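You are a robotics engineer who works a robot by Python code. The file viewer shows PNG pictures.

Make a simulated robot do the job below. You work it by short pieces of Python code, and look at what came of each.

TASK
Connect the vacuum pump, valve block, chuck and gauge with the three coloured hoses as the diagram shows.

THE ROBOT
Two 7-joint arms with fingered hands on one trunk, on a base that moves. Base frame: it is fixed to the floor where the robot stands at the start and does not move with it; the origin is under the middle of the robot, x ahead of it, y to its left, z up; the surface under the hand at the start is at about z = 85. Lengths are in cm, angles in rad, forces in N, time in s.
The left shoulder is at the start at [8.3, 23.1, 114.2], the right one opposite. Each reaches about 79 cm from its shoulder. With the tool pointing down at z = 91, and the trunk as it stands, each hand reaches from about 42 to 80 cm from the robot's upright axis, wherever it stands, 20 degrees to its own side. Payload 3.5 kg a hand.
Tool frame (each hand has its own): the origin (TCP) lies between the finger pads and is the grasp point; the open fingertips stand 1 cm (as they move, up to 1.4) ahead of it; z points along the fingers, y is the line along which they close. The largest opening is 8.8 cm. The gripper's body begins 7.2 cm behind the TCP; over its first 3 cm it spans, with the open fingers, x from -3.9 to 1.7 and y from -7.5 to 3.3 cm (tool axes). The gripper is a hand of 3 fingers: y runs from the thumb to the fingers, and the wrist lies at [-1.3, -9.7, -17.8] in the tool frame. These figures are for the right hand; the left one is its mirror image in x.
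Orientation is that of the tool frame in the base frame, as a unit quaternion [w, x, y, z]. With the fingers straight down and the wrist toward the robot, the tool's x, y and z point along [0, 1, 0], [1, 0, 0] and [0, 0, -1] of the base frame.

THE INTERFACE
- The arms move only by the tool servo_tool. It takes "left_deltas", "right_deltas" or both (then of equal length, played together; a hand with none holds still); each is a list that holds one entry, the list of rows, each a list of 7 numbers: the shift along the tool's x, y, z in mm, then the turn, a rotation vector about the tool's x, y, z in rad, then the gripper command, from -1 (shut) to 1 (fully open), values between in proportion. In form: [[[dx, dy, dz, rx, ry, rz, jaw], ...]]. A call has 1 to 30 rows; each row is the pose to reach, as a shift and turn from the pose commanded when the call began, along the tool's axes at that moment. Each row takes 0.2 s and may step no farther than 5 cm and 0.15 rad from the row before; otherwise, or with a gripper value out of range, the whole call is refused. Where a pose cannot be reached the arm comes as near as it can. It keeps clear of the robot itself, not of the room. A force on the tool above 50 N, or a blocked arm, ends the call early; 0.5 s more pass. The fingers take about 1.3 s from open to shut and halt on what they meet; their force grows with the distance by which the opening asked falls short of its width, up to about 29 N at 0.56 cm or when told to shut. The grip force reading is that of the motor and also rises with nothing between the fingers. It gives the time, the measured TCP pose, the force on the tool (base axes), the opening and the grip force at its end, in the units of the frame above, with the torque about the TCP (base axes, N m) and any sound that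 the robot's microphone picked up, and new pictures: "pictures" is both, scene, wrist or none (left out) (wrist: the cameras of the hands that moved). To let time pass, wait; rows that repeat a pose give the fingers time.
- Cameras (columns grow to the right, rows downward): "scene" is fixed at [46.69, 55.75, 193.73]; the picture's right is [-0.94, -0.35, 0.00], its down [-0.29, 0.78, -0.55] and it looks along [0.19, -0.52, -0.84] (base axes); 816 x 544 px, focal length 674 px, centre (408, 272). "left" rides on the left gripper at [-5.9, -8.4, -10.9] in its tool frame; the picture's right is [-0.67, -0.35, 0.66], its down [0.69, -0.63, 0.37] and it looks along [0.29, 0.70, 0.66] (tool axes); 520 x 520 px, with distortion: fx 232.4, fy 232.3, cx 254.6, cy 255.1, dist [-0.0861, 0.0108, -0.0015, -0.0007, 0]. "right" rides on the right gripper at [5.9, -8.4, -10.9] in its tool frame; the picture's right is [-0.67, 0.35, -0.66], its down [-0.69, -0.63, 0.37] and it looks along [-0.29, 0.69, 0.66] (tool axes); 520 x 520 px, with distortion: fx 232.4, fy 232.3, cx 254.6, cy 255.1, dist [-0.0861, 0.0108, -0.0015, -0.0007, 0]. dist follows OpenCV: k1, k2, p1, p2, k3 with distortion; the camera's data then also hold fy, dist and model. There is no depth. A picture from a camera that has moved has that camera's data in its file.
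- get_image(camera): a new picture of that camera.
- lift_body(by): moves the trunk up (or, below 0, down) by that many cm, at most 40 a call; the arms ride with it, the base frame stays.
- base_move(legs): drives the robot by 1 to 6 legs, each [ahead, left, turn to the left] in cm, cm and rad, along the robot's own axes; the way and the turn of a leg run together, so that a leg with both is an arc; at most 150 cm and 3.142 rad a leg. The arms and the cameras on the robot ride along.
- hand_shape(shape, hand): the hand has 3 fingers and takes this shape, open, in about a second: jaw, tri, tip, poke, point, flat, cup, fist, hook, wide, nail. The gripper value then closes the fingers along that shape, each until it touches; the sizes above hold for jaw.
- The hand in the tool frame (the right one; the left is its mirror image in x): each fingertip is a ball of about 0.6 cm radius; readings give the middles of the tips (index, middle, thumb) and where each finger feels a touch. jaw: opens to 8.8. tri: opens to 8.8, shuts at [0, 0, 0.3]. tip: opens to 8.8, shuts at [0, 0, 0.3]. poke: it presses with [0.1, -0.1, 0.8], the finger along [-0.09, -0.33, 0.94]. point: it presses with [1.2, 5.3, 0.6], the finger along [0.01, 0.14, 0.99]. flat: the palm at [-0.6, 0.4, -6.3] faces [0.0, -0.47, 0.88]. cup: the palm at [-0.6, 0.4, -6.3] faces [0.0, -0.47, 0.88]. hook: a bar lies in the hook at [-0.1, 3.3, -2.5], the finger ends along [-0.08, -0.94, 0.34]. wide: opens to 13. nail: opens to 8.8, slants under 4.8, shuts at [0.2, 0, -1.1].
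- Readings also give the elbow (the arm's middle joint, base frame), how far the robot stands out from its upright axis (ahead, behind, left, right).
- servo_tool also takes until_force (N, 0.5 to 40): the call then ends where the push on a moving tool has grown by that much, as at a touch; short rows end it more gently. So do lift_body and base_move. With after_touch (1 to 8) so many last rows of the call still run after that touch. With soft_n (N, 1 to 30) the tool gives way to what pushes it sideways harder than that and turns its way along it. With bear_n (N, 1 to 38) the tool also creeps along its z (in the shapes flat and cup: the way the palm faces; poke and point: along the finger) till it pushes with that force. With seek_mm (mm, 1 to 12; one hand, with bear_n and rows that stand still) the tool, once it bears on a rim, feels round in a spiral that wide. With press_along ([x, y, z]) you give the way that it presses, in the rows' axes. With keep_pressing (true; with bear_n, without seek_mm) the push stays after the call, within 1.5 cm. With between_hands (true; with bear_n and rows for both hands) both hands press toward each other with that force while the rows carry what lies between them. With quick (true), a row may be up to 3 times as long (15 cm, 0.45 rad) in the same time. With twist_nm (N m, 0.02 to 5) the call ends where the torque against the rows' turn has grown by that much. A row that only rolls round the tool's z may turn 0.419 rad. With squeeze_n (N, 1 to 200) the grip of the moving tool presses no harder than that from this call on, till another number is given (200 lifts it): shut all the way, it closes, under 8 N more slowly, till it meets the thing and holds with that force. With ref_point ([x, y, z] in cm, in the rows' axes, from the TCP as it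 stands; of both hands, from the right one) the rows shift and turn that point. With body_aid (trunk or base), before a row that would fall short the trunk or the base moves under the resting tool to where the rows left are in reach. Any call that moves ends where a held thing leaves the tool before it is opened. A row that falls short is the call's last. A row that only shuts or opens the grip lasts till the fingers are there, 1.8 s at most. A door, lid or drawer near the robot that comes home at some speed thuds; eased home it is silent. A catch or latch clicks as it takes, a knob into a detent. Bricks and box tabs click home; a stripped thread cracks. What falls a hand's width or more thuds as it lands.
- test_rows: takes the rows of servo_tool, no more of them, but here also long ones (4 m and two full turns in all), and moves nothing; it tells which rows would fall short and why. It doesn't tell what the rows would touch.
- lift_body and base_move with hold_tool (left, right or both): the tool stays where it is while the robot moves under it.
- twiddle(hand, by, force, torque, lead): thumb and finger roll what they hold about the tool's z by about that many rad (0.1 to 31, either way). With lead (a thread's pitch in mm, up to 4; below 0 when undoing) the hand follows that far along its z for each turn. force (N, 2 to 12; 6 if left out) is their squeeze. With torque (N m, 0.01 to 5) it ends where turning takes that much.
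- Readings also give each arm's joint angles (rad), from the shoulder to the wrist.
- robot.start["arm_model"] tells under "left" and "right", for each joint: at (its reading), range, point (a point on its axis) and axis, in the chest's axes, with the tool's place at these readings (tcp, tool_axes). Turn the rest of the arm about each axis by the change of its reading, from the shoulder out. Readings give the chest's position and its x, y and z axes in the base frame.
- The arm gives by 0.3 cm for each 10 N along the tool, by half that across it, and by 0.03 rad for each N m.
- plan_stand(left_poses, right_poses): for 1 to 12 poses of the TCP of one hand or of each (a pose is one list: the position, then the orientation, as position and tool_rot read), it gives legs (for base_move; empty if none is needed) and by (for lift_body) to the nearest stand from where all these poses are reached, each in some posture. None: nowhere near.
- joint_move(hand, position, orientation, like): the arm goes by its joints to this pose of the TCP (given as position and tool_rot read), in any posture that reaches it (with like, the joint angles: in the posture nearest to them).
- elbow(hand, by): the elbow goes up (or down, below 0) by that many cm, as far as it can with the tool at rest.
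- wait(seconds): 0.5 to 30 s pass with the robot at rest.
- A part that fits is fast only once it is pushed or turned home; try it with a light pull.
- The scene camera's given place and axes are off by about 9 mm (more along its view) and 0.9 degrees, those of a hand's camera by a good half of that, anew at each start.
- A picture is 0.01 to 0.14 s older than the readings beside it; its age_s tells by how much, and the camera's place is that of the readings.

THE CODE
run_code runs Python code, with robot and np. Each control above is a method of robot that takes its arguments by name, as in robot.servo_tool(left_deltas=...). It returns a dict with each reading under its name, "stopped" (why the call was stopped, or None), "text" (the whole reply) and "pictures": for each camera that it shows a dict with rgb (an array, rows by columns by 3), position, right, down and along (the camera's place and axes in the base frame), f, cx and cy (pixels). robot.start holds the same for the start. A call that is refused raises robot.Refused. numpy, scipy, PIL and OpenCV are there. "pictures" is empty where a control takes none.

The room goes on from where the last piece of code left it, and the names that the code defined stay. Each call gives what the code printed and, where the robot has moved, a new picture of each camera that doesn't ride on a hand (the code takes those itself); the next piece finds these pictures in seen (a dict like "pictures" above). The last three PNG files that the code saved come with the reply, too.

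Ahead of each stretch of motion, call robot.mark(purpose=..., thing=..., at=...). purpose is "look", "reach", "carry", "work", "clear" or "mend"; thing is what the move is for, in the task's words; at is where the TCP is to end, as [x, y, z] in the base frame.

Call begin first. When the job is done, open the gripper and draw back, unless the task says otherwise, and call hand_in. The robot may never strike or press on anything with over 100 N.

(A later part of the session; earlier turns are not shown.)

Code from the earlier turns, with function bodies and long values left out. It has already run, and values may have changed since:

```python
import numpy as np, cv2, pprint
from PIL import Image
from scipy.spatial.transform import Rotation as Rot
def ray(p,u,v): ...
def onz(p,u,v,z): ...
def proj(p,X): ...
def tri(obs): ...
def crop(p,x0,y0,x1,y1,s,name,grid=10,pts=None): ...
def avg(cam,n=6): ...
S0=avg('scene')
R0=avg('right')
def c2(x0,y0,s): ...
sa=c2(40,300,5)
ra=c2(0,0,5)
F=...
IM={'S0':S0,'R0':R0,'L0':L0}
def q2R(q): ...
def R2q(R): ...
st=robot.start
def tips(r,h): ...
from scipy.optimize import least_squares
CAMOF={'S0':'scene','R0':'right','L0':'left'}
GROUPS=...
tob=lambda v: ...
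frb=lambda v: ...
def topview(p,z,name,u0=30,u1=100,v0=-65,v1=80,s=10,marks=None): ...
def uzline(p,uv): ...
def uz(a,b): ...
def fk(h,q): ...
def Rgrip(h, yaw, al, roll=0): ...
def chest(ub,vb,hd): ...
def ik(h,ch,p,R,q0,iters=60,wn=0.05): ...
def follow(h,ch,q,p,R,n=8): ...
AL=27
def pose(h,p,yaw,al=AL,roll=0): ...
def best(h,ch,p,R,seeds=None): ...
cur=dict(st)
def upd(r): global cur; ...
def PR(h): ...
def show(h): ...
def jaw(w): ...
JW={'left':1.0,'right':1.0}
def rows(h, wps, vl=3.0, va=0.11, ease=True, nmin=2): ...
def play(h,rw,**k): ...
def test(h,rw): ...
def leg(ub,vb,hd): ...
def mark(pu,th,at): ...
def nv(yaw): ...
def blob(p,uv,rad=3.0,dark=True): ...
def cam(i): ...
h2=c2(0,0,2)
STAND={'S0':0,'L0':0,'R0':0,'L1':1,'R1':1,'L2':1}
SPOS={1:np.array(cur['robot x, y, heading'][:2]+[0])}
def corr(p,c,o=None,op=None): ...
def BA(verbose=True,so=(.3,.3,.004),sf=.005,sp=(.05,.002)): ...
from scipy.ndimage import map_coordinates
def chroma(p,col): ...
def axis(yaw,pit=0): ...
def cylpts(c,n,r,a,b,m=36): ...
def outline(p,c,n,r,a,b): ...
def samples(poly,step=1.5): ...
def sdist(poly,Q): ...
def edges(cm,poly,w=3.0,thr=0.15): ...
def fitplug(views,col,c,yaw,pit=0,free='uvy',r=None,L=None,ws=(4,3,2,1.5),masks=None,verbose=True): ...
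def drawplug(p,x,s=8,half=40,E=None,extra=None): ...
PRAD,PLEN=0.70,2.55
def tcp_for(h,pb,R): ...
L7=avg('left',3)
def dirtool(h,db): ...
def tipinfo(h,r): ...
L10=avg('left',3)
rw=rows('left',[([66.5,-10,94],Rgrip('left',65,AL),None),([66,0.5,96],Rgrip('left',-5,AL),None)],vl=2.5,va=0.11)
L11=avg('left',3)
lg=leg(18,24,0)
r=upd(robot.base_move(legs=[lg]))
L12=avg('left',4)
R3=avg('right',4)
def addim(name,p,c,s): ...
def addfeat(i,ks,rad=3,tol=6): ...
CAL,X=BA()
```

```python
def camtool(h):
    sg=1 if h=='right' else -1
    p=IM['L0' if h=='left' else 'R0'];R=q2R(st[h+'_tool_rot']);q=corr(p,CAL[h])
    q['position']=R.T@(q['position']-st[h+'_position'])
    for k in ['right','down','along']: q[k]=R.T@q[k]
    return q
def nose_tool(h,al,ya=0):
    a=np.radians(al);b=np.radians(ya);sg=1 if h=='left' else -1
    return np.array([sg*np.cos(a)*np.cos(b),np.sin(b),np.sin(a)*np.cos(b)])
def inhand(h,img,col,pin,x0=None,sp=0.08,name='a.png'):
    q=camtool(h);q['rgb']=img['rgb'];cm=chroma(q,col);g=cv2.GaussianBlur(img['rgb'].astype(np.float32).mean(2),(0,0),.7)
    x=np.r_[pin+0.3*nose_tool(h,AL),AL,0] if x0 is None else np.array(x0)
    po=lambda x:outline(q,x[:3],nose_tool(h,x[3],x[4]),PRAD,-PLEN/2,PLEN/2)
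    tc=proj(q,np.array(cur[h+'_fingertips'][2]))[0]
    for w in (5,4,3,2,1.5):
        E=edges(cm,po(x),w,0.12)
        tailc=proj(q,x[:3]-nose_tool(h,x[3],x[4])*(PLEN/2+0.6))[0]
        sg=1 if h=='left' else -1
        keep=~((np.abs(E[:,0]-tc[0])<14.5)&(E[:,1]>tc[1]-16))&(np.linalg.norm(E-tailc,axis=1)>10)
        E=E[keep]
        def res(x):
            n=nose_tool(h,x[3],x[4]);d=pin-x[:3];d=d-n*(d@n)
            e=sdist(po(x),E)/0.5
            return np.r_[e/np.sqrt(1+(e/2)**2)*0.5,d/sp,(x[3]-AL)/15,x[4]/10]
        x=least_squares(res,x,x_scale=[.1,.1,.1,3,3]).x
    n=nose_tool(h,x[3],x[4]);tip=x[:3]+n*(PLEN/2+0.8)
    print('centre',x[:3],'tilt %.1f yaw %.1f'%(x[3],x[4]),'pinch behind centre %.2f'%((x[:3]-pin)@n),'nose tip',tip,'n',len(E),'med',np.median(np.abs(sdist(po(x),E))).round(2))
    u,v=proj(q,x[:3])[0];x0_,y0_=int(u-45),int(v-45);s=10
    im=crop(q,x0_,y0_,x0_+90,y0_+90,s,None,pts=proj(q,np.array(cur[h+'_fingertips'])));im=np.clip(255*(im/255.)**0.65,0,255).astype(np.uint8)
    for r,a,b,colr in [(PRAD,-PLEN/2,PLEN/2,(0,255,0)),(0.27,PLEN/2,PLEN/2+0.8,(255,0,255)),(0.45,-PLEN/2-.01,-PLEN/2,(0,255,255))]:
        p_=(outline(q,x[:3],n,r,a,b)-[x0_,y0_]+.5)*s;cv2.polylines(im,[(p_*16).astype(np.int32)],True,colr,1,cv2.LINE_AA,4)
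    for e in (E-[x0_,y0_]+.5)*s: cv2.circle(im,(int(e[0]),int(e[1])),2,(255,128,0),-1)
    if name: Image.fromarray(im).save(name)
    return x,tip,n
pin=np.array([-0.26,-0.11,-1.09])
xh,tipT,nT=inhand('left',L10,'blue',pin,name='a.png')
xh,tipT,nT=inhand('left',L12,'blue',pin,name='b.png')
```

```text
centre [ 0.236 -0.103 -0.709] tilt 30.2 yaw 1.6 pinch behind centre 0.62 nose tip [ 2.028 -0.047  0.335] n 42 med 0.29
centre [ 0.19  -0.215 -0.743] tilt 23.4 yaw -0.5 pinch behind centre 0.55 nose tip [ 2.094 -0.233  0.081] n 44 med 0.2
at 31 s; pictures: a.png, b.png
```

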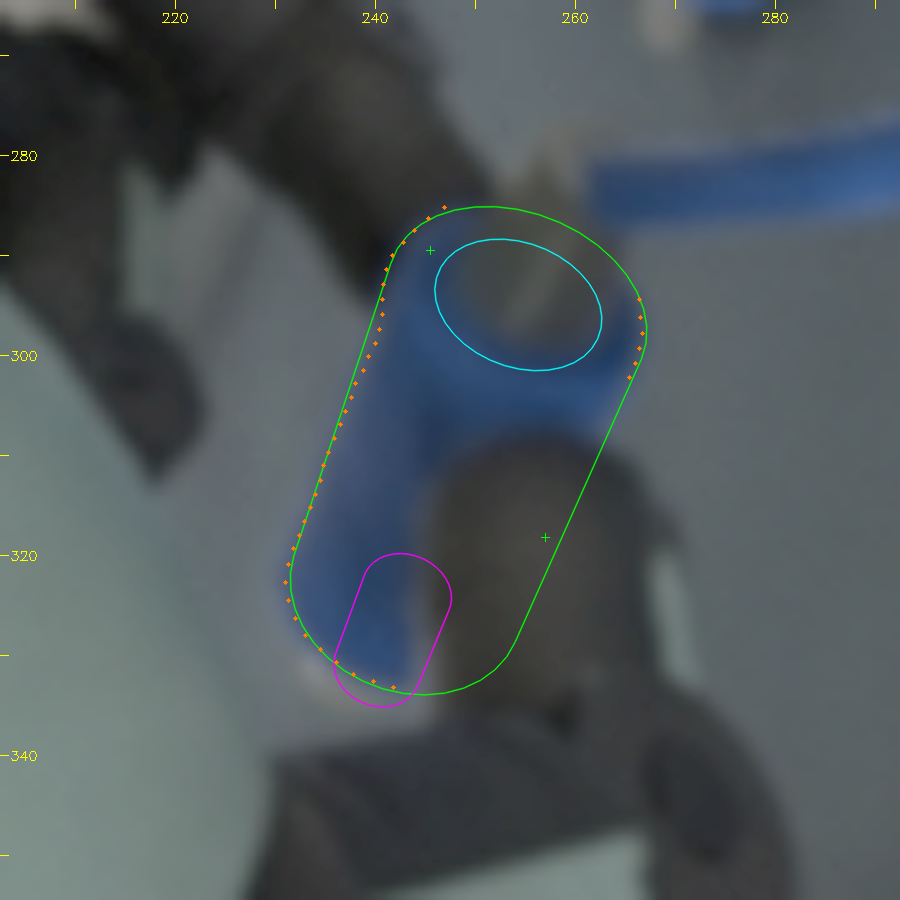

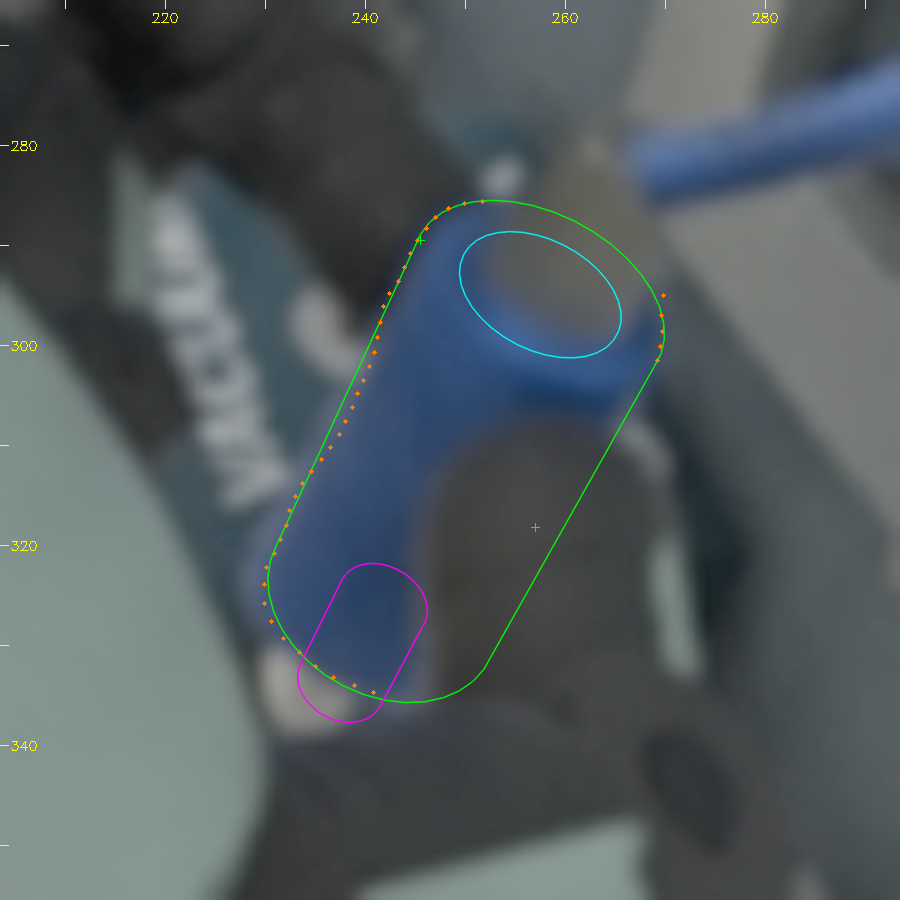

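```python
PORT={k:np.array([81.77,tob(X[k])[1],89.47]) for k in ['pump','supply','one','two','chuck','gauge']}
tipT=pin+nose_tool('left',17,-5)*2.62
Ri=Rgrip('left',-4,18)
def tcp_tip(tipb,R,tipT): return np.array(tipb)-tob(R@tipT)
g=tcp_tip(PORT['two']-[1.6,0,0],Ri,tipT);print(g)
rw=rows('left',[([71,40.2,90.8],Rgrip('left',-4,23),None),(g,Ri,None)],vl=1.6);test('left',rw)
r=play('left',rw,squeeze_n=24);tipinfo('left',r)
L13=avg('left',6)
crop(L13,0,0,520,520,2,'a.png',grid=20);
xh,tipT_,nT=inhand('left',L13,'blue',pin,name='b.png')
```

```text
[78.126 40.582 88.468]
11 rows: every row is in reach
left fingertips at the last pose, as now bent (base frame): [[86.2, 12.3, 89.4], [86.5, 13.4, 93.4], [87.0, 14.2, 89.4]]
left t 33.6 stop None | tcp [78.246 40.588 88.47 ] F [-0.756 -0.262 -1.   ] open 0.85 grip 10.7
   q [1.431, 1.03, -1.318, 1.41, 2.325, -0.96, -1.051] elbow [ 50.4  66.1 111.2] stand [17.9 24.7] 0.2 chest z 112.01
   tips [[-0.44, 0.91, -1.08], [0.74, -0.22, -5.01], [-0.33, -1.17, -1.16]] touch [[-0.31, 0.69, -1.0], None, [-0.21, -0.68, -0.95]] 
   bench [[77.43, 39.74, 89.36], [77.66, 41.81, 89.47]]
centre [ 0.134 -0.158 -0.805] tilt 22.6 yaw 4.0 pinch behind centre 0.47 nose tip [ 2.045 -0.014 -0.009] n 43 med 0.22
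at 34 s; pictures: scene, a.png, b.png
```

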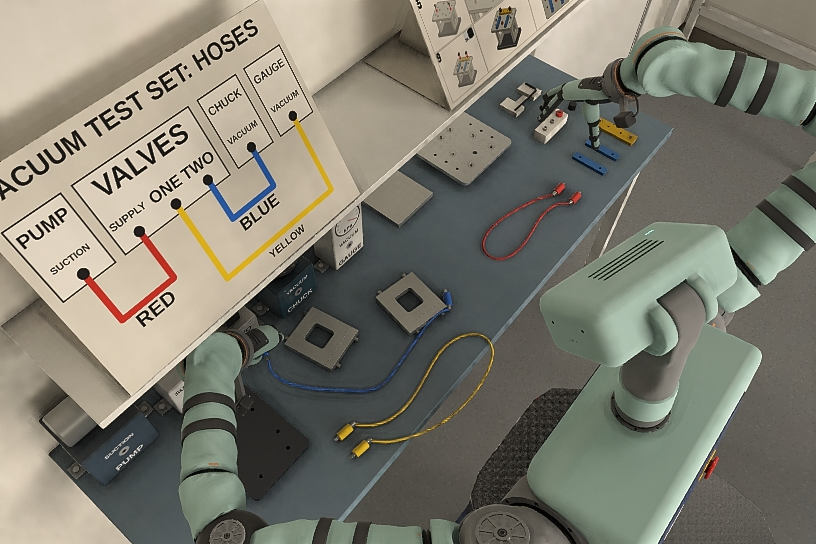

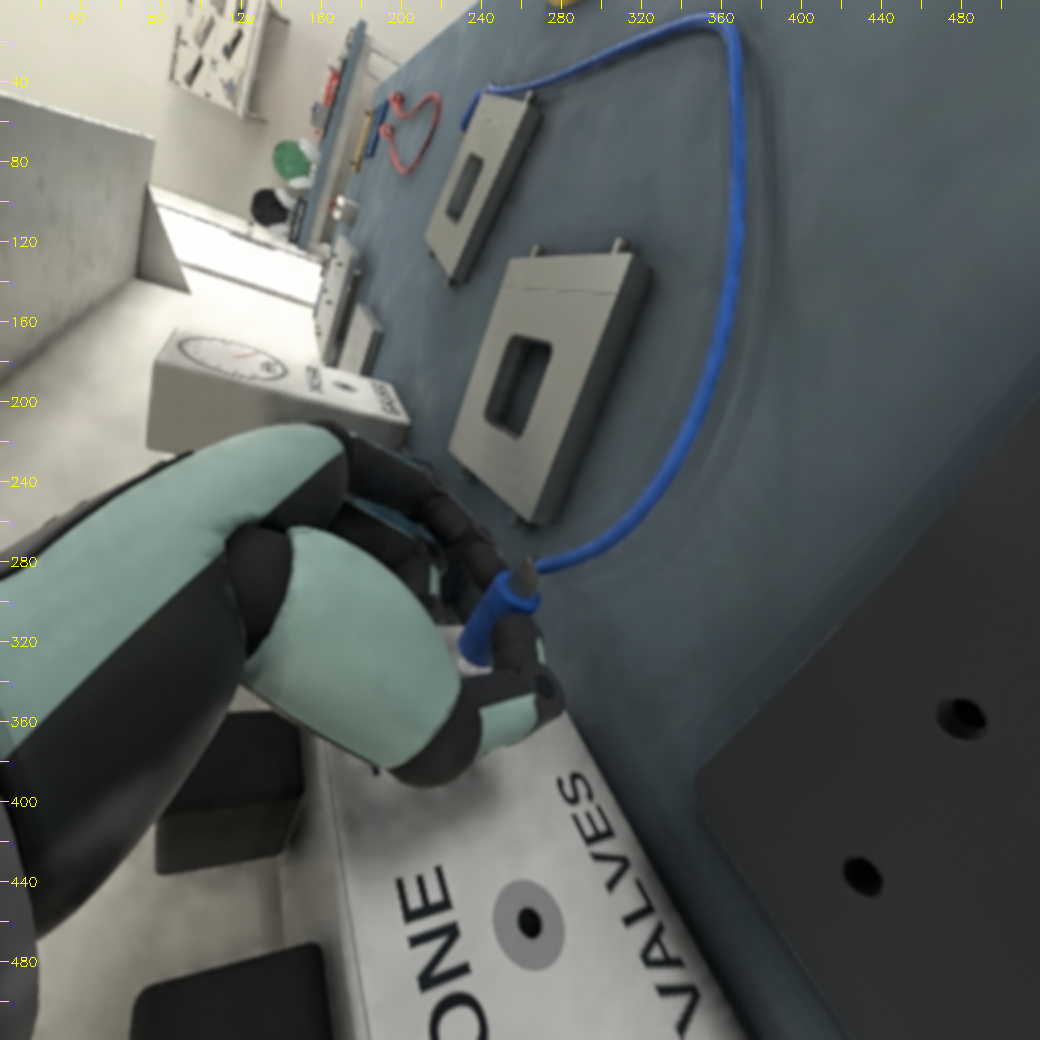

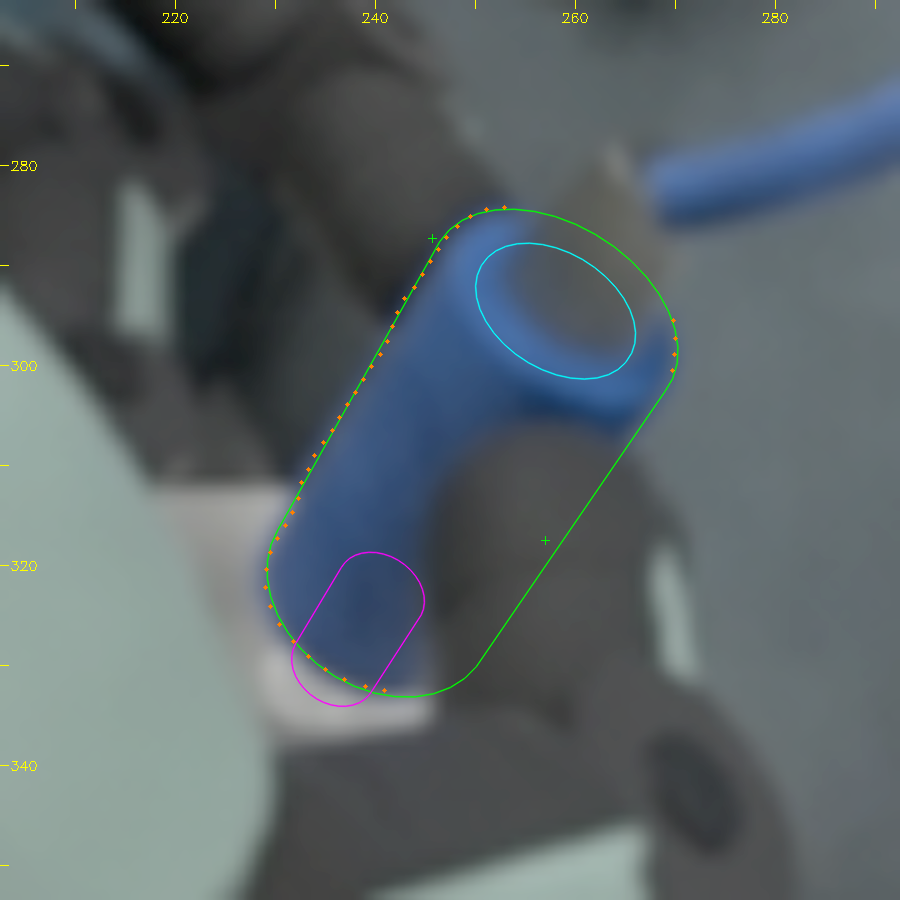

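```python
def faceview(p,v0,v1,z0=85,z1=95,s=50,u=81.77,marks=None):
    Z,V=np.meshgrid(np.arange(z1,z0,-1/s),np.arange(v1,v0,-1/s),indexing='ij')
    uv=proj(p,frb(np.c_[np.full(Z.size,u),V.ravel(),Z.ravel()])).astype(np.float32)
    im=cv2.remap(p['rgb'],uv[:,0].reshape(Z.shape),uv[:,1].reshape(Z.shape),cv2.INTER_CUBIC)
    for z in range(int(z0)+1,int(z1)):
        y=int((z1-z)*s);cv2.line(im,(0,y),(10,y),(255,255,0),1);cv2.putText(im,str(z),(12,y+4),0,.4,(255,255,0),1)
    for v in range(int(v0)+1,int(v1)):
        x=int((v1-v)*s);cv2.line(im,(x,0),(x,10),(255,255,0),1);cv2.putText(im,str(v),(x-8,24),0,.4,(255,255,0),1)
    for m in (marks if marks is not None else []): cv2.drawMarker(im,(int((v1-m[1])*s),int((z1-m[2])*s)),(0,255,0),cv2.MARKER_CROSS,9,1)
    return im
def onu(p,uv,u=81.77):
    o,d=ray(p,*uv);o,d=tob(o),tob(d);return o+d*(u-o[0])/d[0]
c13=corr(L13,CAL['left'])
b=blob(L13,h2(530,923),11);print('one seen',onu(c13,b),PORT['one'])
print('bp1',tob(onz(c13,*blob(L13,h2(863,876),14),X['bp1'][2])),tob(X['bp1']))
p,R=PR('left');tipb=tob(p+R@tipT_);print('tip',tipb,'axis',tob(R@nT),'two',PORT['two'])
Image.fromarray(np.vstack([faceview(c13,36,50,marks=[PORT['one'],PORT['two']]),faceview(cam('L12'),36,50,marks=[PORT['one'],PORT['two']])])).save('a.png')
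S4=avg('scene',4);crop(corr(S4,CAL['scene']),220,300,310,390,10,'b.png',pts=proj(corr(S4,CAL['scene']),np.array([p+R@tipT_,p+R@(xh[:3]-nT*2.2)])));
```

```text
one seen [81.77  46.822 89.484] [81.77  46.773 89.47 ]
bp1 [76.117 49.225 86.328] [76.147 49.176 86.328]
tip [80.185 40.467 89.111] axis [ 0.987 -0.14  -0.08 ] two [81.77  40.778 89.47 ]
at 34 s; pictures: a.png, b.png
```

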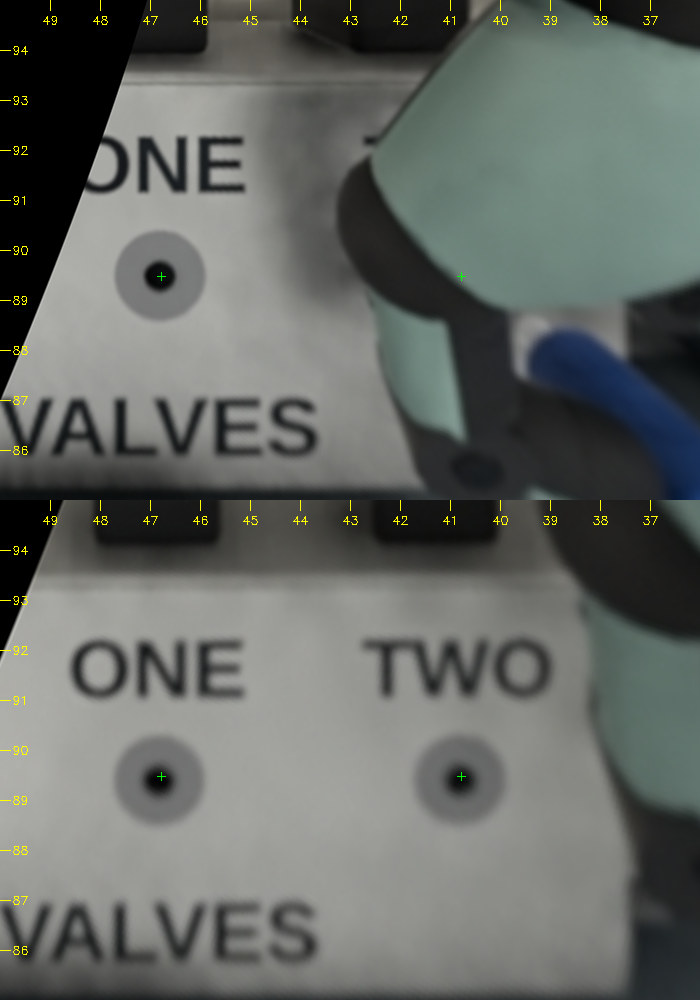

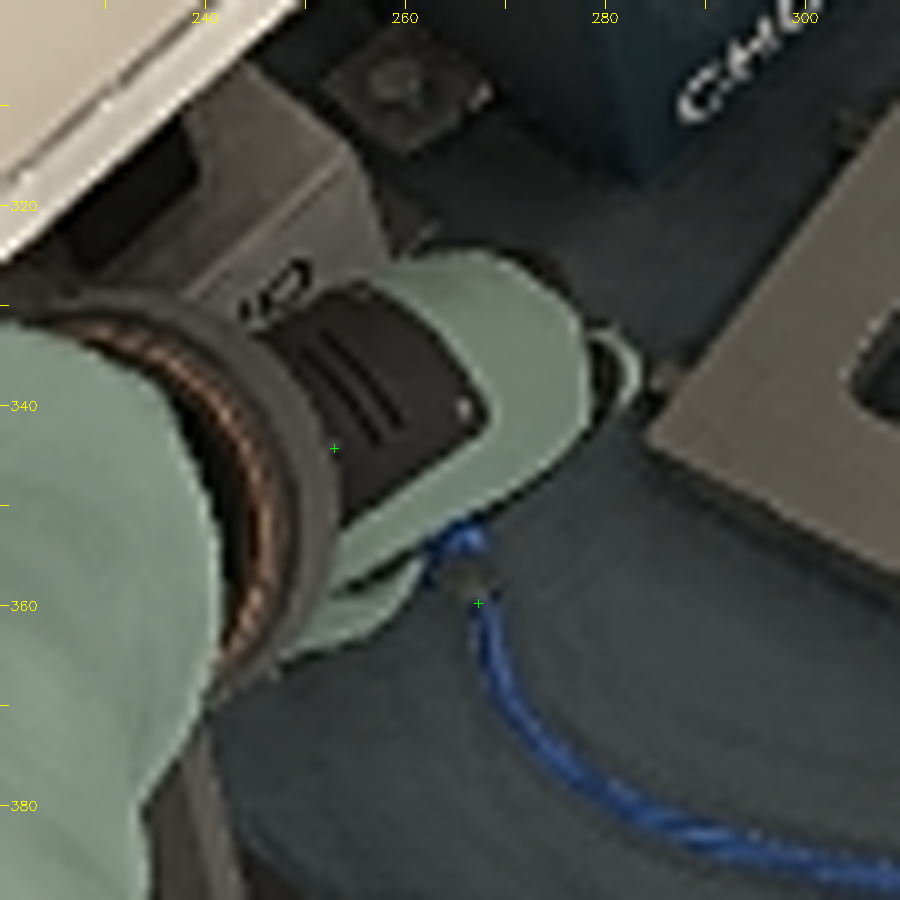

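```python
def enh(p,x0,y0,x1,y1,s,name,pts=None,lo=1,hi=99.5,gam=1):
    a=p['rgb'].astype(float);w=a[y0:y1,x0:x1];l,h=np.percentile(w,lo),np.percentile(w,hi)
    return crop((np.clip((a-l)/(h-l),0,1)**gam*255).astype(np.uint8),x0,y0,x1,y1,s,name,grid=5,pts=pts)
q=camtool('left')
a=enh(L13,215,300,260,345,16,None,pts=proj(q,tipT_),lo=40)
b=enh(L10,215,300,260,345,16,None,lo=10,hi=90)
c=enh(L11,215,300,260,345,16,None,lo=10,hi=99)
d=enh(L7,215,300,260,345,16,None,lo=10,hi=85)
Image.fromarray(np.vstack([np.hstack([a,b]),np.hstack([c,d])])).save('a.png')
```

```text
at 34 s; pictures: a.png
```

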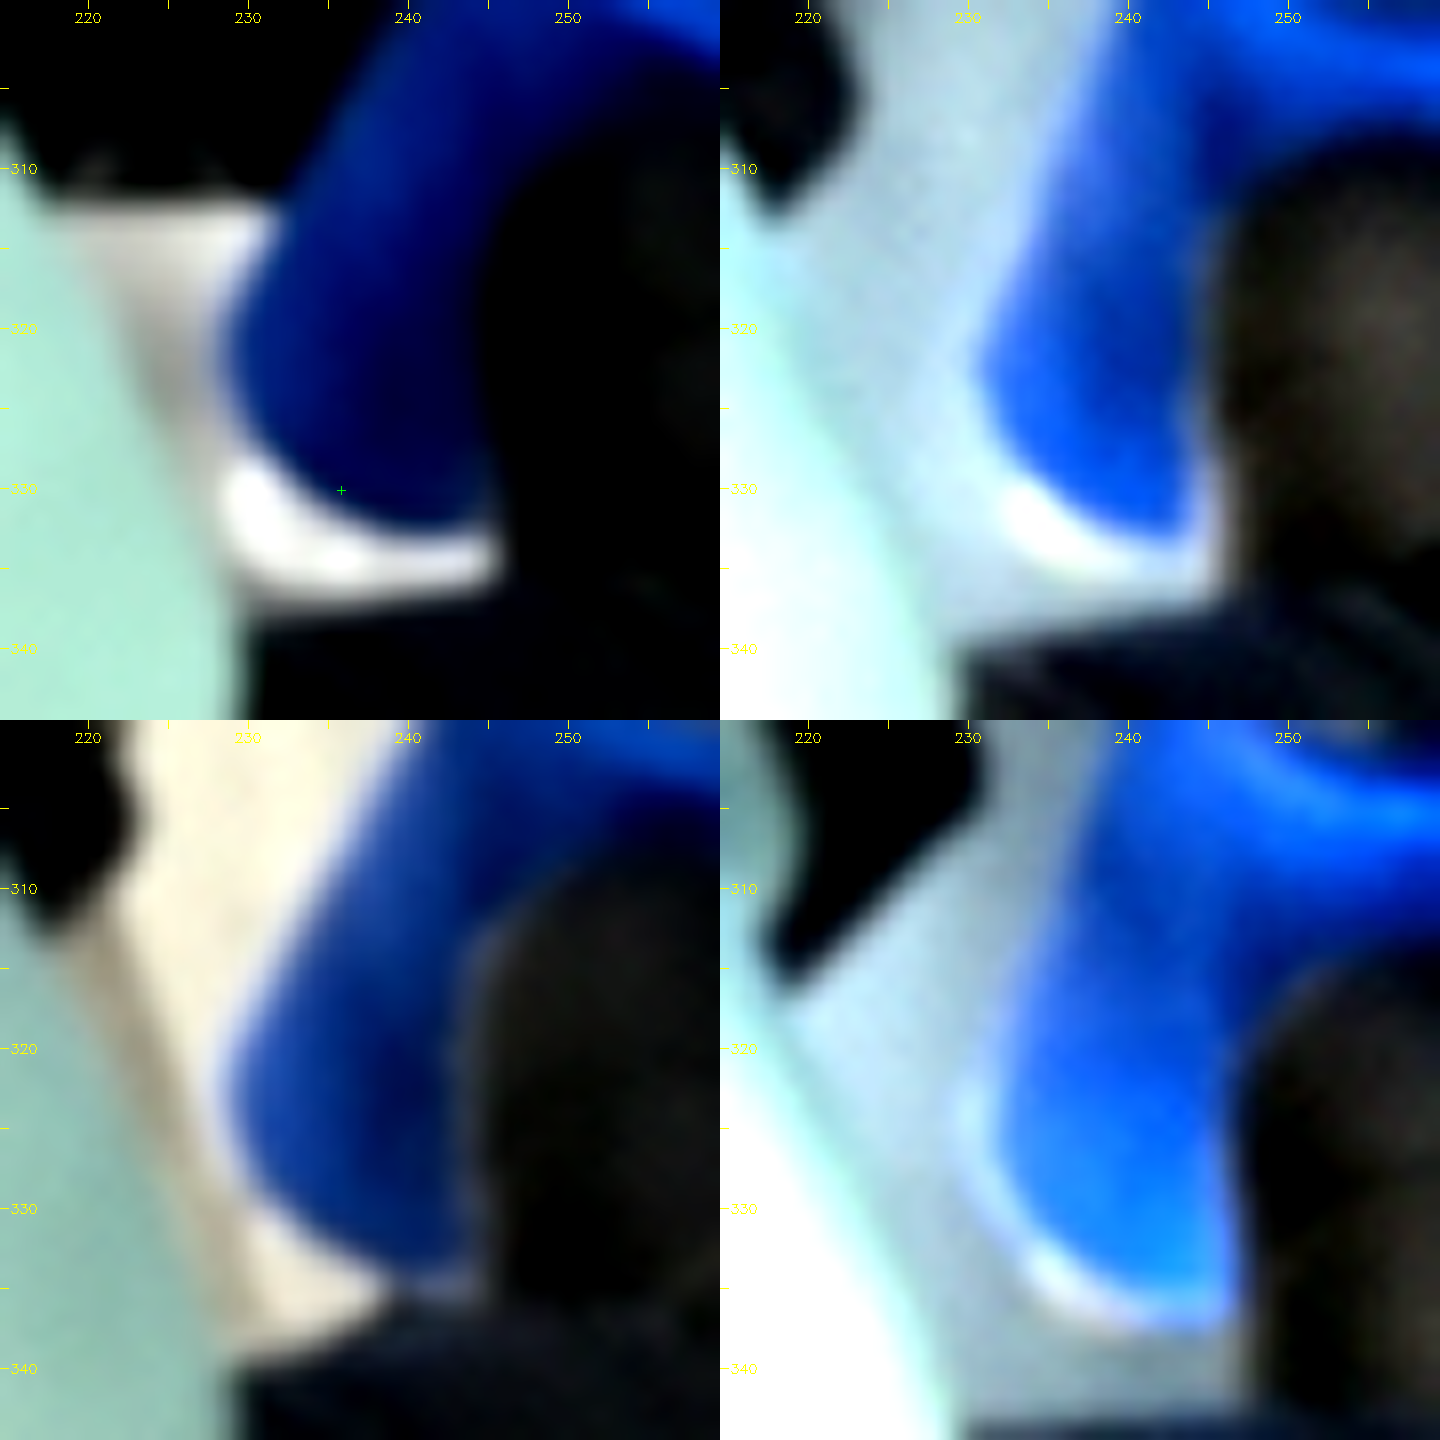

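```python
def align(h,nT,roll=0):
    # hand orientation that lays tool direction nT along the bench's +u
    a=np.degrees(np.arctan2(nT[2],abs(nT[0])));R=Rgrip(h,0,a,roll);n=R@nT;t=frb([1,0,0])
    ax=np.cross(n,t);return Rot.from_rotvec(ax/max(np.linalg.norm(ax),1e-9)*np.arcsin(min(1,np.linalg.norm(ax)))).as_matrix()@R
def tip_on_ray(h,uv,near):
    o,d=ray(camtool(h),*uv);return o+d*((near-o)@d)
nT=nose_tool('left',21,2.5)
tipT=tip_on_ray('left',(233.6,331.3),xh[:3]+nT*(PLEN/2+0.9));print(tipT)
Ri=align('left',nT);hole=PORT['two']+[0,0.04,0.0]
mark('work','blue hose',tcp_tip(hole+[0.9,0,0],Ri,tipT))
r=play('left',rows('left',[(tcp_tip(hole-[0.7,0,0],Ri,tipT),Ri,None)],vl=0.5,va=0.05))
def tipnow(h): p,R=PR(h);return tob(p+R@tipT)
print('tip',tipnow('left'))
L14=avg('left',4);c14=corr(L14,CAL['left'])
print('one seen',onu(c14,blob(L14,proj(c14,frb(PORT['one']))[0],11)))
q=camtool('left')
enh(L14,205,270,285,350,11,'a.png',pts=np.vstack([proj(q,tipT),proj(c14,frb(hole)),proj(c14,frb(hole-[0.7,0,0]))]),lo=5,gam=0.8);
```

```text
[ 2.182 -0.014 -0.077]
left t 34.9 stop None | tcp [78.962 40.783 88.72 ] F [ 0.087  0.665 -0.4  ] open 0.85 grip 10.7
   q [1.45, 1.058, -1.36, 1.473, 2.176, -0.819, -0.93] elbow [ 50.3  66.7 111.9] stand [17.9 24.7] 0.2 chest z 112.01
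tip [80.97  40.867 89.574]
one seen [81.77  46.942 89.465]
at 35 s; pictures: scene, a.png
```

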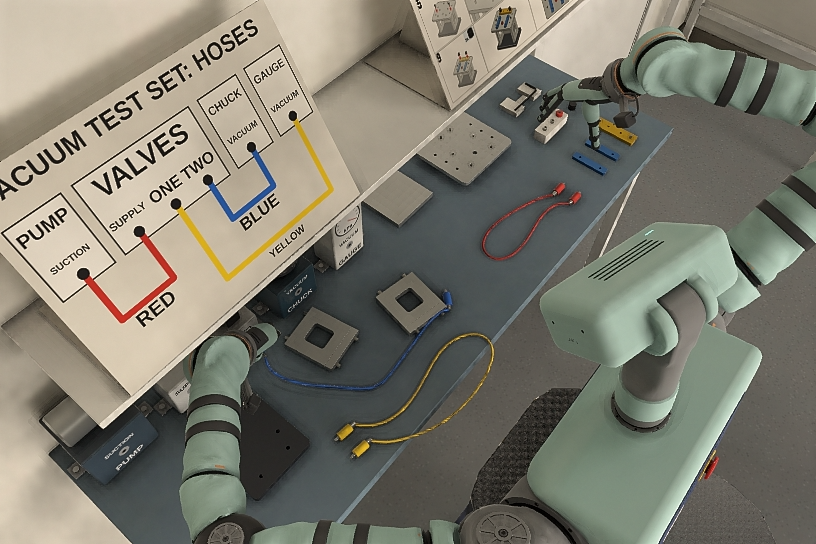

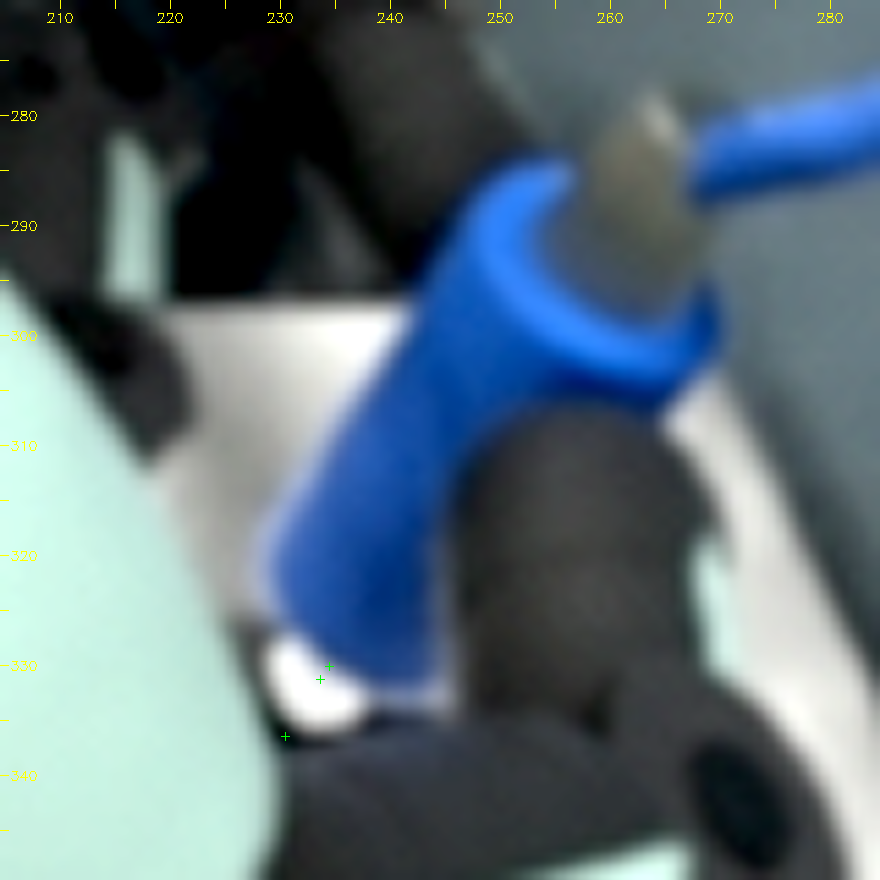

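```python
p0=tob(PR('left')[0]);t0=tipnow('left');lat=np.array([0,40.94,89.47])-t0*[0,1,1]
rw=rows('left',[(p0+lat+[0.4,0,0],None,None),(p0+lat+[2.2,0,0],None,None)],vl=0.25,ease=False)
r=play('left',rw,until_force=5);tipinfo('left',r);print('tip',tipnow('left'));print([l for l in r['text'].split('\n') if 'sound' in l or 'click' in l])
L15=avg('left',4);c15=corr(L15,CAL['left'])
print('one seen',onu(c15,blob(L15,proj(c15,frb(PORT['one']))[0],11)))
enh(L15,205,270,285,350,11,'a.png',pts=np.vstack([proj(q,tipT),proj(c15,frb(hole))]),lo=5,gam=0.8);
```

```text
left t 36.6 stop stopped in row 6 (left hand): the force on the tool changed by as much as was asked; the commanded pose now lies on the row's line, as far along as the tool got | tcp [79.931 40.706 88.56 ] F [-1.046 -2.479 -1.2  ] open 0.78 grip 22.2
   q [1.445, 1.028, -1.346, 1.419, 2.192, -0.838, -0.949] elbow [ 50.6  65.8 111.5] stand [18.  24.7] 0.2 chest z 112.01
   tips [[-0.16, 1.02, -0.95], [0.74, -0.22, -5.01], [-0.31, -1.1, -1.2]] touch [[0.0, 0.61, -0.78], None, [-0.28, -0.61, -0.88]] 
   bench [[79.49, 39.66, 89.39], [79.17, 41.77, 89.57]]
tip [81.942 40.806 89.404]
[]
one seen [81.77  46.743 89.41 ]
at 37 s; pictures: scene, a.png
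```

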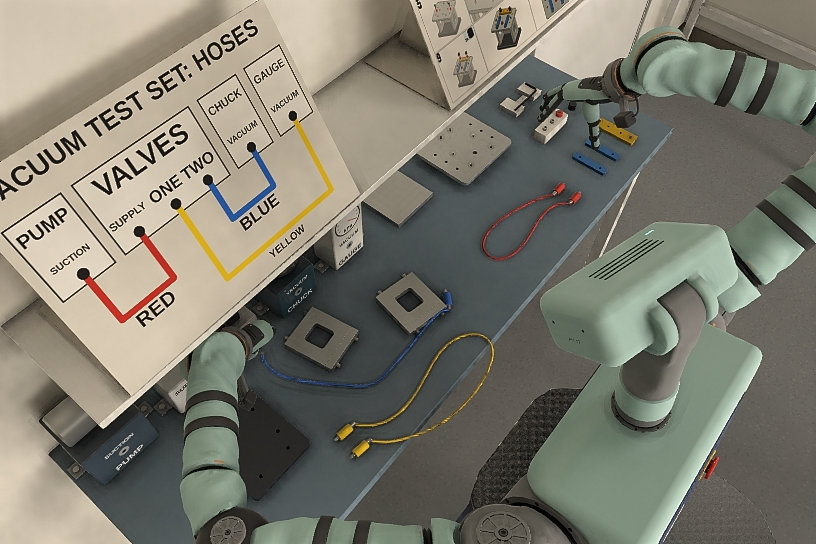

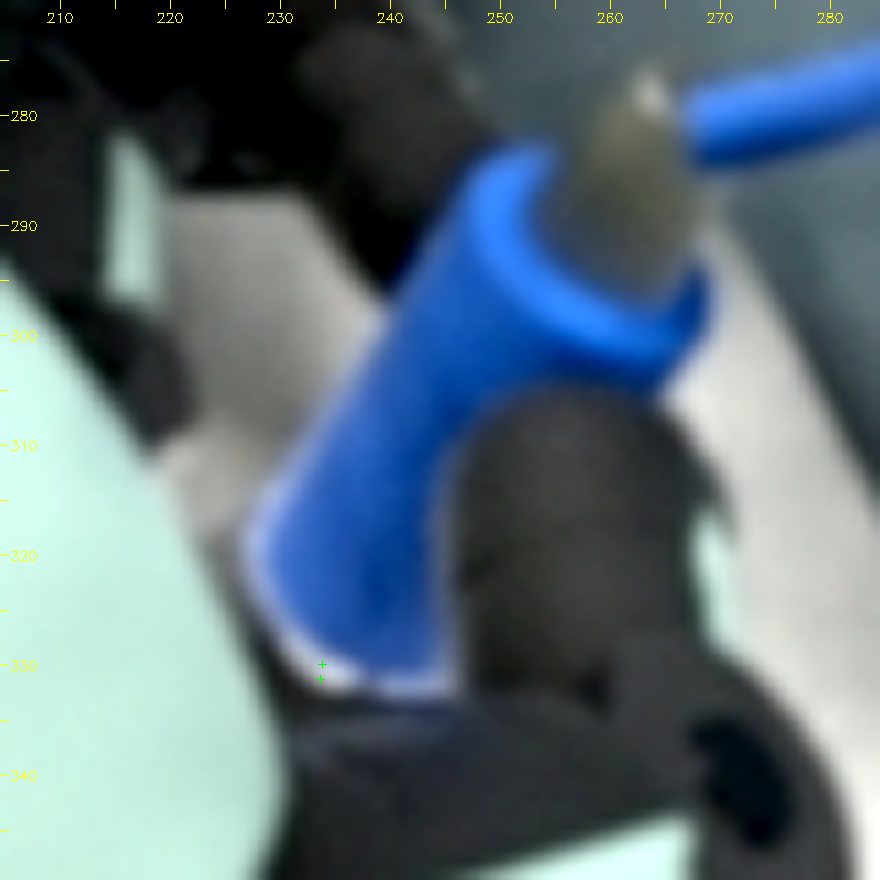

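```python
def sounds(r): print('   ',[l for l in r['text'].split('\n') if any(w in l for w in ('sound','click','heard','thud','snap'))])
def shift_rows(h,db,n,j=None):
    d=np.array(dirtool(h,db))*10;return [[*map(float,d),0,0,0,JW[h] if j is None else j]]*n
r=play('left',shift_rows('left',[0,-0.05,0],6),bear_n=14,press_along=dirtool('left',[1,0,0]));tipinfo('left',r);print('tip',tipnow('left'));sounds(r);print(r['text'][-400:])
L16=avg('left',4);c16=corr(L16,CAL['left'])
print('one seen',onu(c16,blob(L16,proj(c16,frb(PORT['one']))[0],11)))
enh(L16,205,270,285,350,11,'a.png',pts=np.vstack([proj(q,tipT),proj(c16,frb(hole))]),lo=5,gam=0.8);
```

```text
left t 38.1 stop None | tcp [80.135 40.787 88.37 ] F [-12.328  -3.211  -1.3  ] open 0.79 grip 23.7
   q [1.443, 1.012, -1.34, 1.393, 2.201, -0.852, -0.958] elbow [ 50.9  65.6 111.3] stand [17.9 24.7] 0.2 chest z 111.94
   tips [[-0.24, 0.96, -0.99], [0.74, -0.22, -5.01], [-0.43, -1.01, -1.24]] touch [[-0.06, 0.66, -0.77], None, [-0.43, -0.72, -0.93]] 
   bench [[79.6, 39.8, 89.21], [79.25, 41.76, 89.38]]
tip [82.143 40.883 89.222]
    []
2.508, -0.443, 2.14, 2.541, -1.091, 0.642]
right_elbow: [10.51, -23.98, 132.76]
left joints allow a turn about the tool's z of: [3.491, -0.349]
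trunk travel left (down, up): [-19.8, 25.7]
robot x, y, heading: [25.02, 17.43, -0.33]
stands out: [63.3, 24.6, 47.9, 51.3]
chest position: [27.13, 16.45, 111.94]
chest axes: [[0.9307, -0.3217, -0.1741], [0.3268, 0.9451, 0.0008], [0.1643, -0.0577, 0.9847]]
one seen [81.77  46.749 89.562]
at 38 s; pictures: scene, a.png
```

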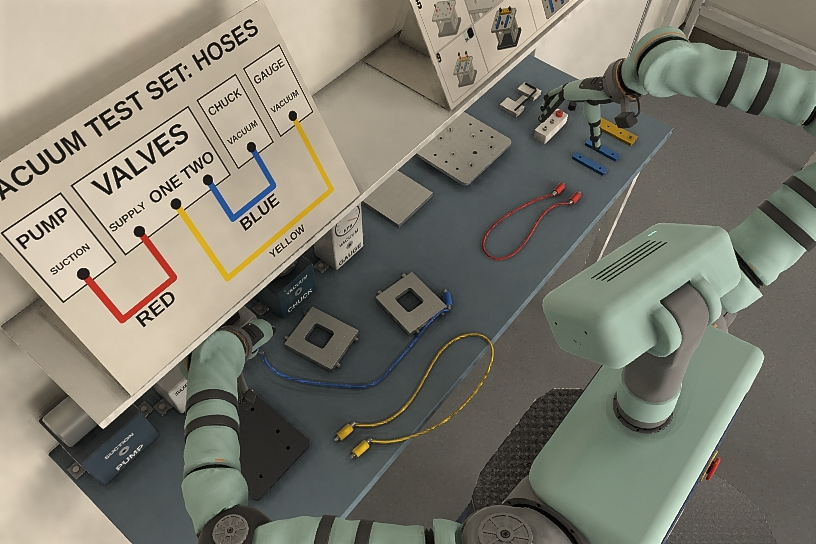

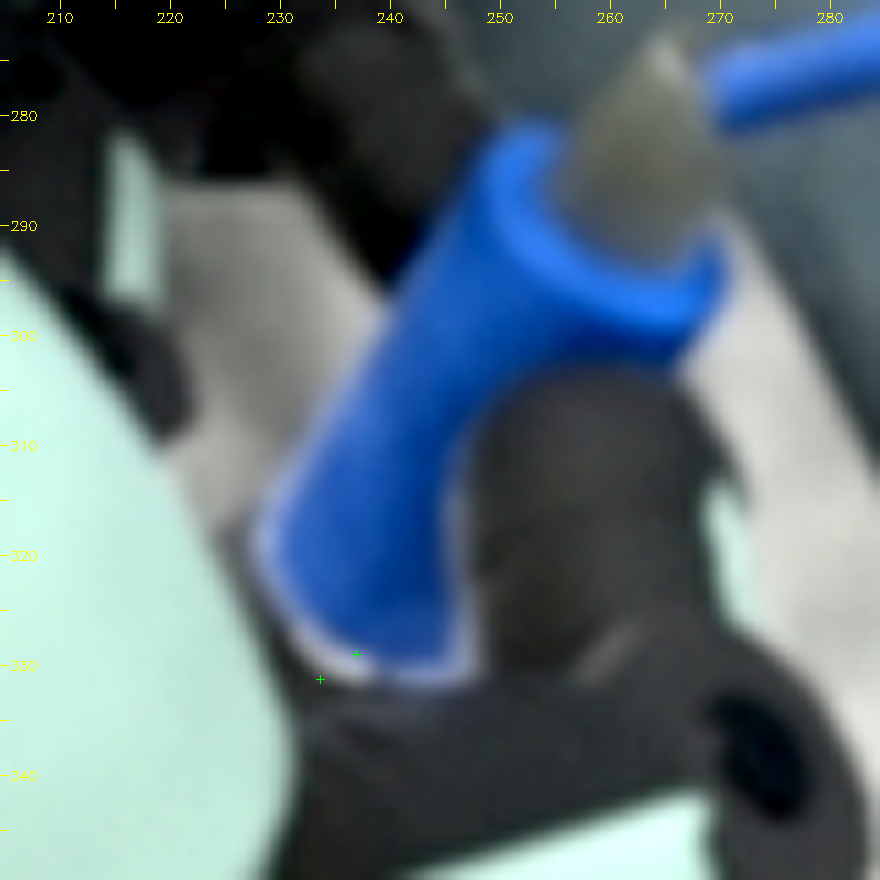

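```python
def edges2(img,poly,w=3.0,col='blue'):
    # strongest colour step along each outline normal
    a=img['rgb'].astype(np.float32);P_,N_=samples(poly);t=np.arange(-w-2,w+2.01,.25)
    Q=P_[:,None,:]+t[None,:,None]*N_[:,None,:]
    v=np.stack([map_coordinates(a[...,k],[Q[...,1],Q[...,0]],order=3) for k in range(3)],-1)
    g=np.linalg.norm(v[:,8:]-v[:,:-8],axis=2);tt=t[4:-4];E=[];S=[]
    cm=chroma(img,col)
    for i in range(len(P_)):
        k=np.argmax(g[i])
        if 0<k<len(tt)-1 and g[i,k]>18:
            e=P_[i]+N_[i]*tt[k];ci=map_coordinates(cm,[[e[1]-2.5*N_[i,1]],[e[0]-2.5*N_[i,0]]],order=1)[0];co=map_coordinates(cm,[[e[1]+2.5*N_[i,1]],[e[0]+2.5*N_[i,0]]],order=1)[0]
            if ci-co>0.12: E.append(e)
    return np.array(E).reshape(-1,2)
def inport(h,img,col,holeb,x0=(0.5,0,0),name=None,L=None):
    # plug whose axis passes through the hole: gap of the sleeve's front to the face, yaw, pitch
    L=L or PLEN;c=corr(img,CAL[h]);x=np.array(x0,float)
    cen=lambda x:frb(holeb)-axis(x[1],x[2])*(x[0]+L/2)
    po=lambda x:outline(c,cen(x),axis(x[1],x[2]),PRAD,-L/2,L/2)
    tc=proj(camtool(h),np.array(cur[h+'_fingertips'][2]))[0];cm=chroma(img,col)
    for w in (5,4,3,2,1.5):
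        E=edges(cm,po(x),w,0.12);tailc=proj(c,cen(x)-axis(x[1],x[2])*(L/2+0.6))[0]
        E=E[~((np.abs(E[:,0]-tc[0])<14.5)&(E[:,1]>tc[1]-16))&(np.linalg.norm(E-tailc,axis=1)>10)]
        x=least_squares(lambda x:sdist(po(x),E),x,loss='cauchy',f_scale=.7,x_scale=[.1,3,3]).x
    print('gap %.2f yaw %.1f pitch %.1f'%tuple(x),'med',np.median(np.abs(sdist(po(x),E))).round(2))
    cb=tob(cen(x));t=np.linspace(0,6.28,24)
    im=drawplug(c,dict(u=cb[0],v=cb[1],z=cb[2],y=x[1],p=x[2],r=PRAD,L=L),8,40,E=E,extra=proj(c,frb(holeb+0.9*np.c_[0*t,np.cos(t),np.sin(t)])))
    if name: Image.fromarray(im).save(name)
    return x,im
x15,a=inport('left',L15,'blue',PORT['two']+[0,-0.03,-0.06]);x16,b=inport('left',L16,'blue',PORT['two']+[0,-0.024,0.09])
Image.fromarray(np.hstack([a,b])).save('a.png')
for im in (L14,L15,L16): inhand('left',im,'blue',np.array([-0.3,-0.06,-1.1]),name=None)
print(tob(cur['left_ft_torque']))
```

```text
gap 0.79 yaw -0.9 pitch 1.0 med 0.33
gap 0.37 yaw 16.4 pitch 15.4 med 0.44
centre [ 0.129 -0.142 -0.761] tilt 22.5 yaw 3.0 pinch behind centre 0.52 nose tip [ 2.044 -0.034  0.031] n 39 med 0.24
centre [ 0.106 -0.089 -0.825] tilt 22.3 yaw 3.5 pinch behind centre 0.48 nose tip [ 2.023  0.039 -0.04 ] n 42 med 0.29
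centre [-0.013 -0.104 -0.873] tilt 22.1 yaw 2.4 pinch behind centre 0.35 nose tip [ 1.907 -0.018 -0.093] n 43 med 0.29
[ 0.011 -0.092 -0.06 ]
at 38 s; pictures: a.png
```

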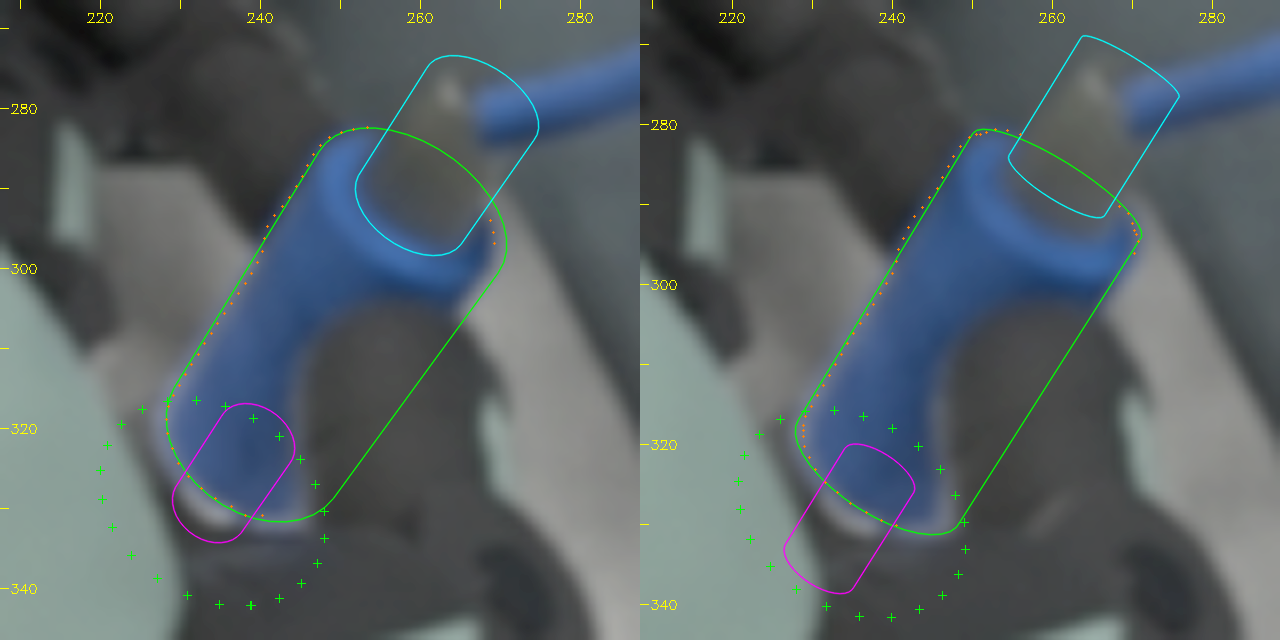

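```python
r=play('left',shift_rows('left',[0,-0.15,-0.03],7),bear_n=22,press_along=dirtool('left',[1,0,0]));tipinfo('left',r);print('tip',tipnow('left'));sounds(r);print(tob(cur['left_ft_torque']))
L17=avg('left',4);c17=corr(L17,CAL['left'])
print('one seen',onu(c17,blob(L17,proj(c17,frb(PORT['one']))[0],11)))
inhand('left',L17,'blue',np.array([-0.3,-0.06,-1.1]),name=None)
enh(L17,205,265,285,345,11,'a.png',pts=np.vstack([proj(q,tipT),proj(c17,frb(hole))]),lo=5,gam=0.8);
```

```text
left t 39.8 stop None | tcp [80.446 40.683 88.46 ] F [-19.467  -1.238  -2.3  ] open 0.87 grip 24.4
   q [1.443, 0.997, -1.335, 1.365, 2.21, -0.862, -0.969] elbow [ 51.2  65.5 110.8] stand [17.9 24.7] 0.2 chest z 112.01
   tips [[-0.4, 0.88, -0.99], [0.74, -0.22, -5.01], [-0.72, -1.04, -1.16]] touch [[-0.3, 0.69, -0.91], None, [-0.56, -0.62, -0.91]] 
   bench [[79.76, 39.77, 89.24], [79.32, 41.68, 89.29]]
tip [82.456 40.78  89.309]
    []
[ 0.049 -0.11  -0.08 ]
one seen [81.77  46.872 89.466]
centre [-0.287 -0.107 -0.968] tilt 22.5 yaw -0.8 pinch behind centre 0.06 nose tip [ 1.63  -0.135 -0.174] n 47 med 0.28
at 40 s; pictures: scene, a.png
```

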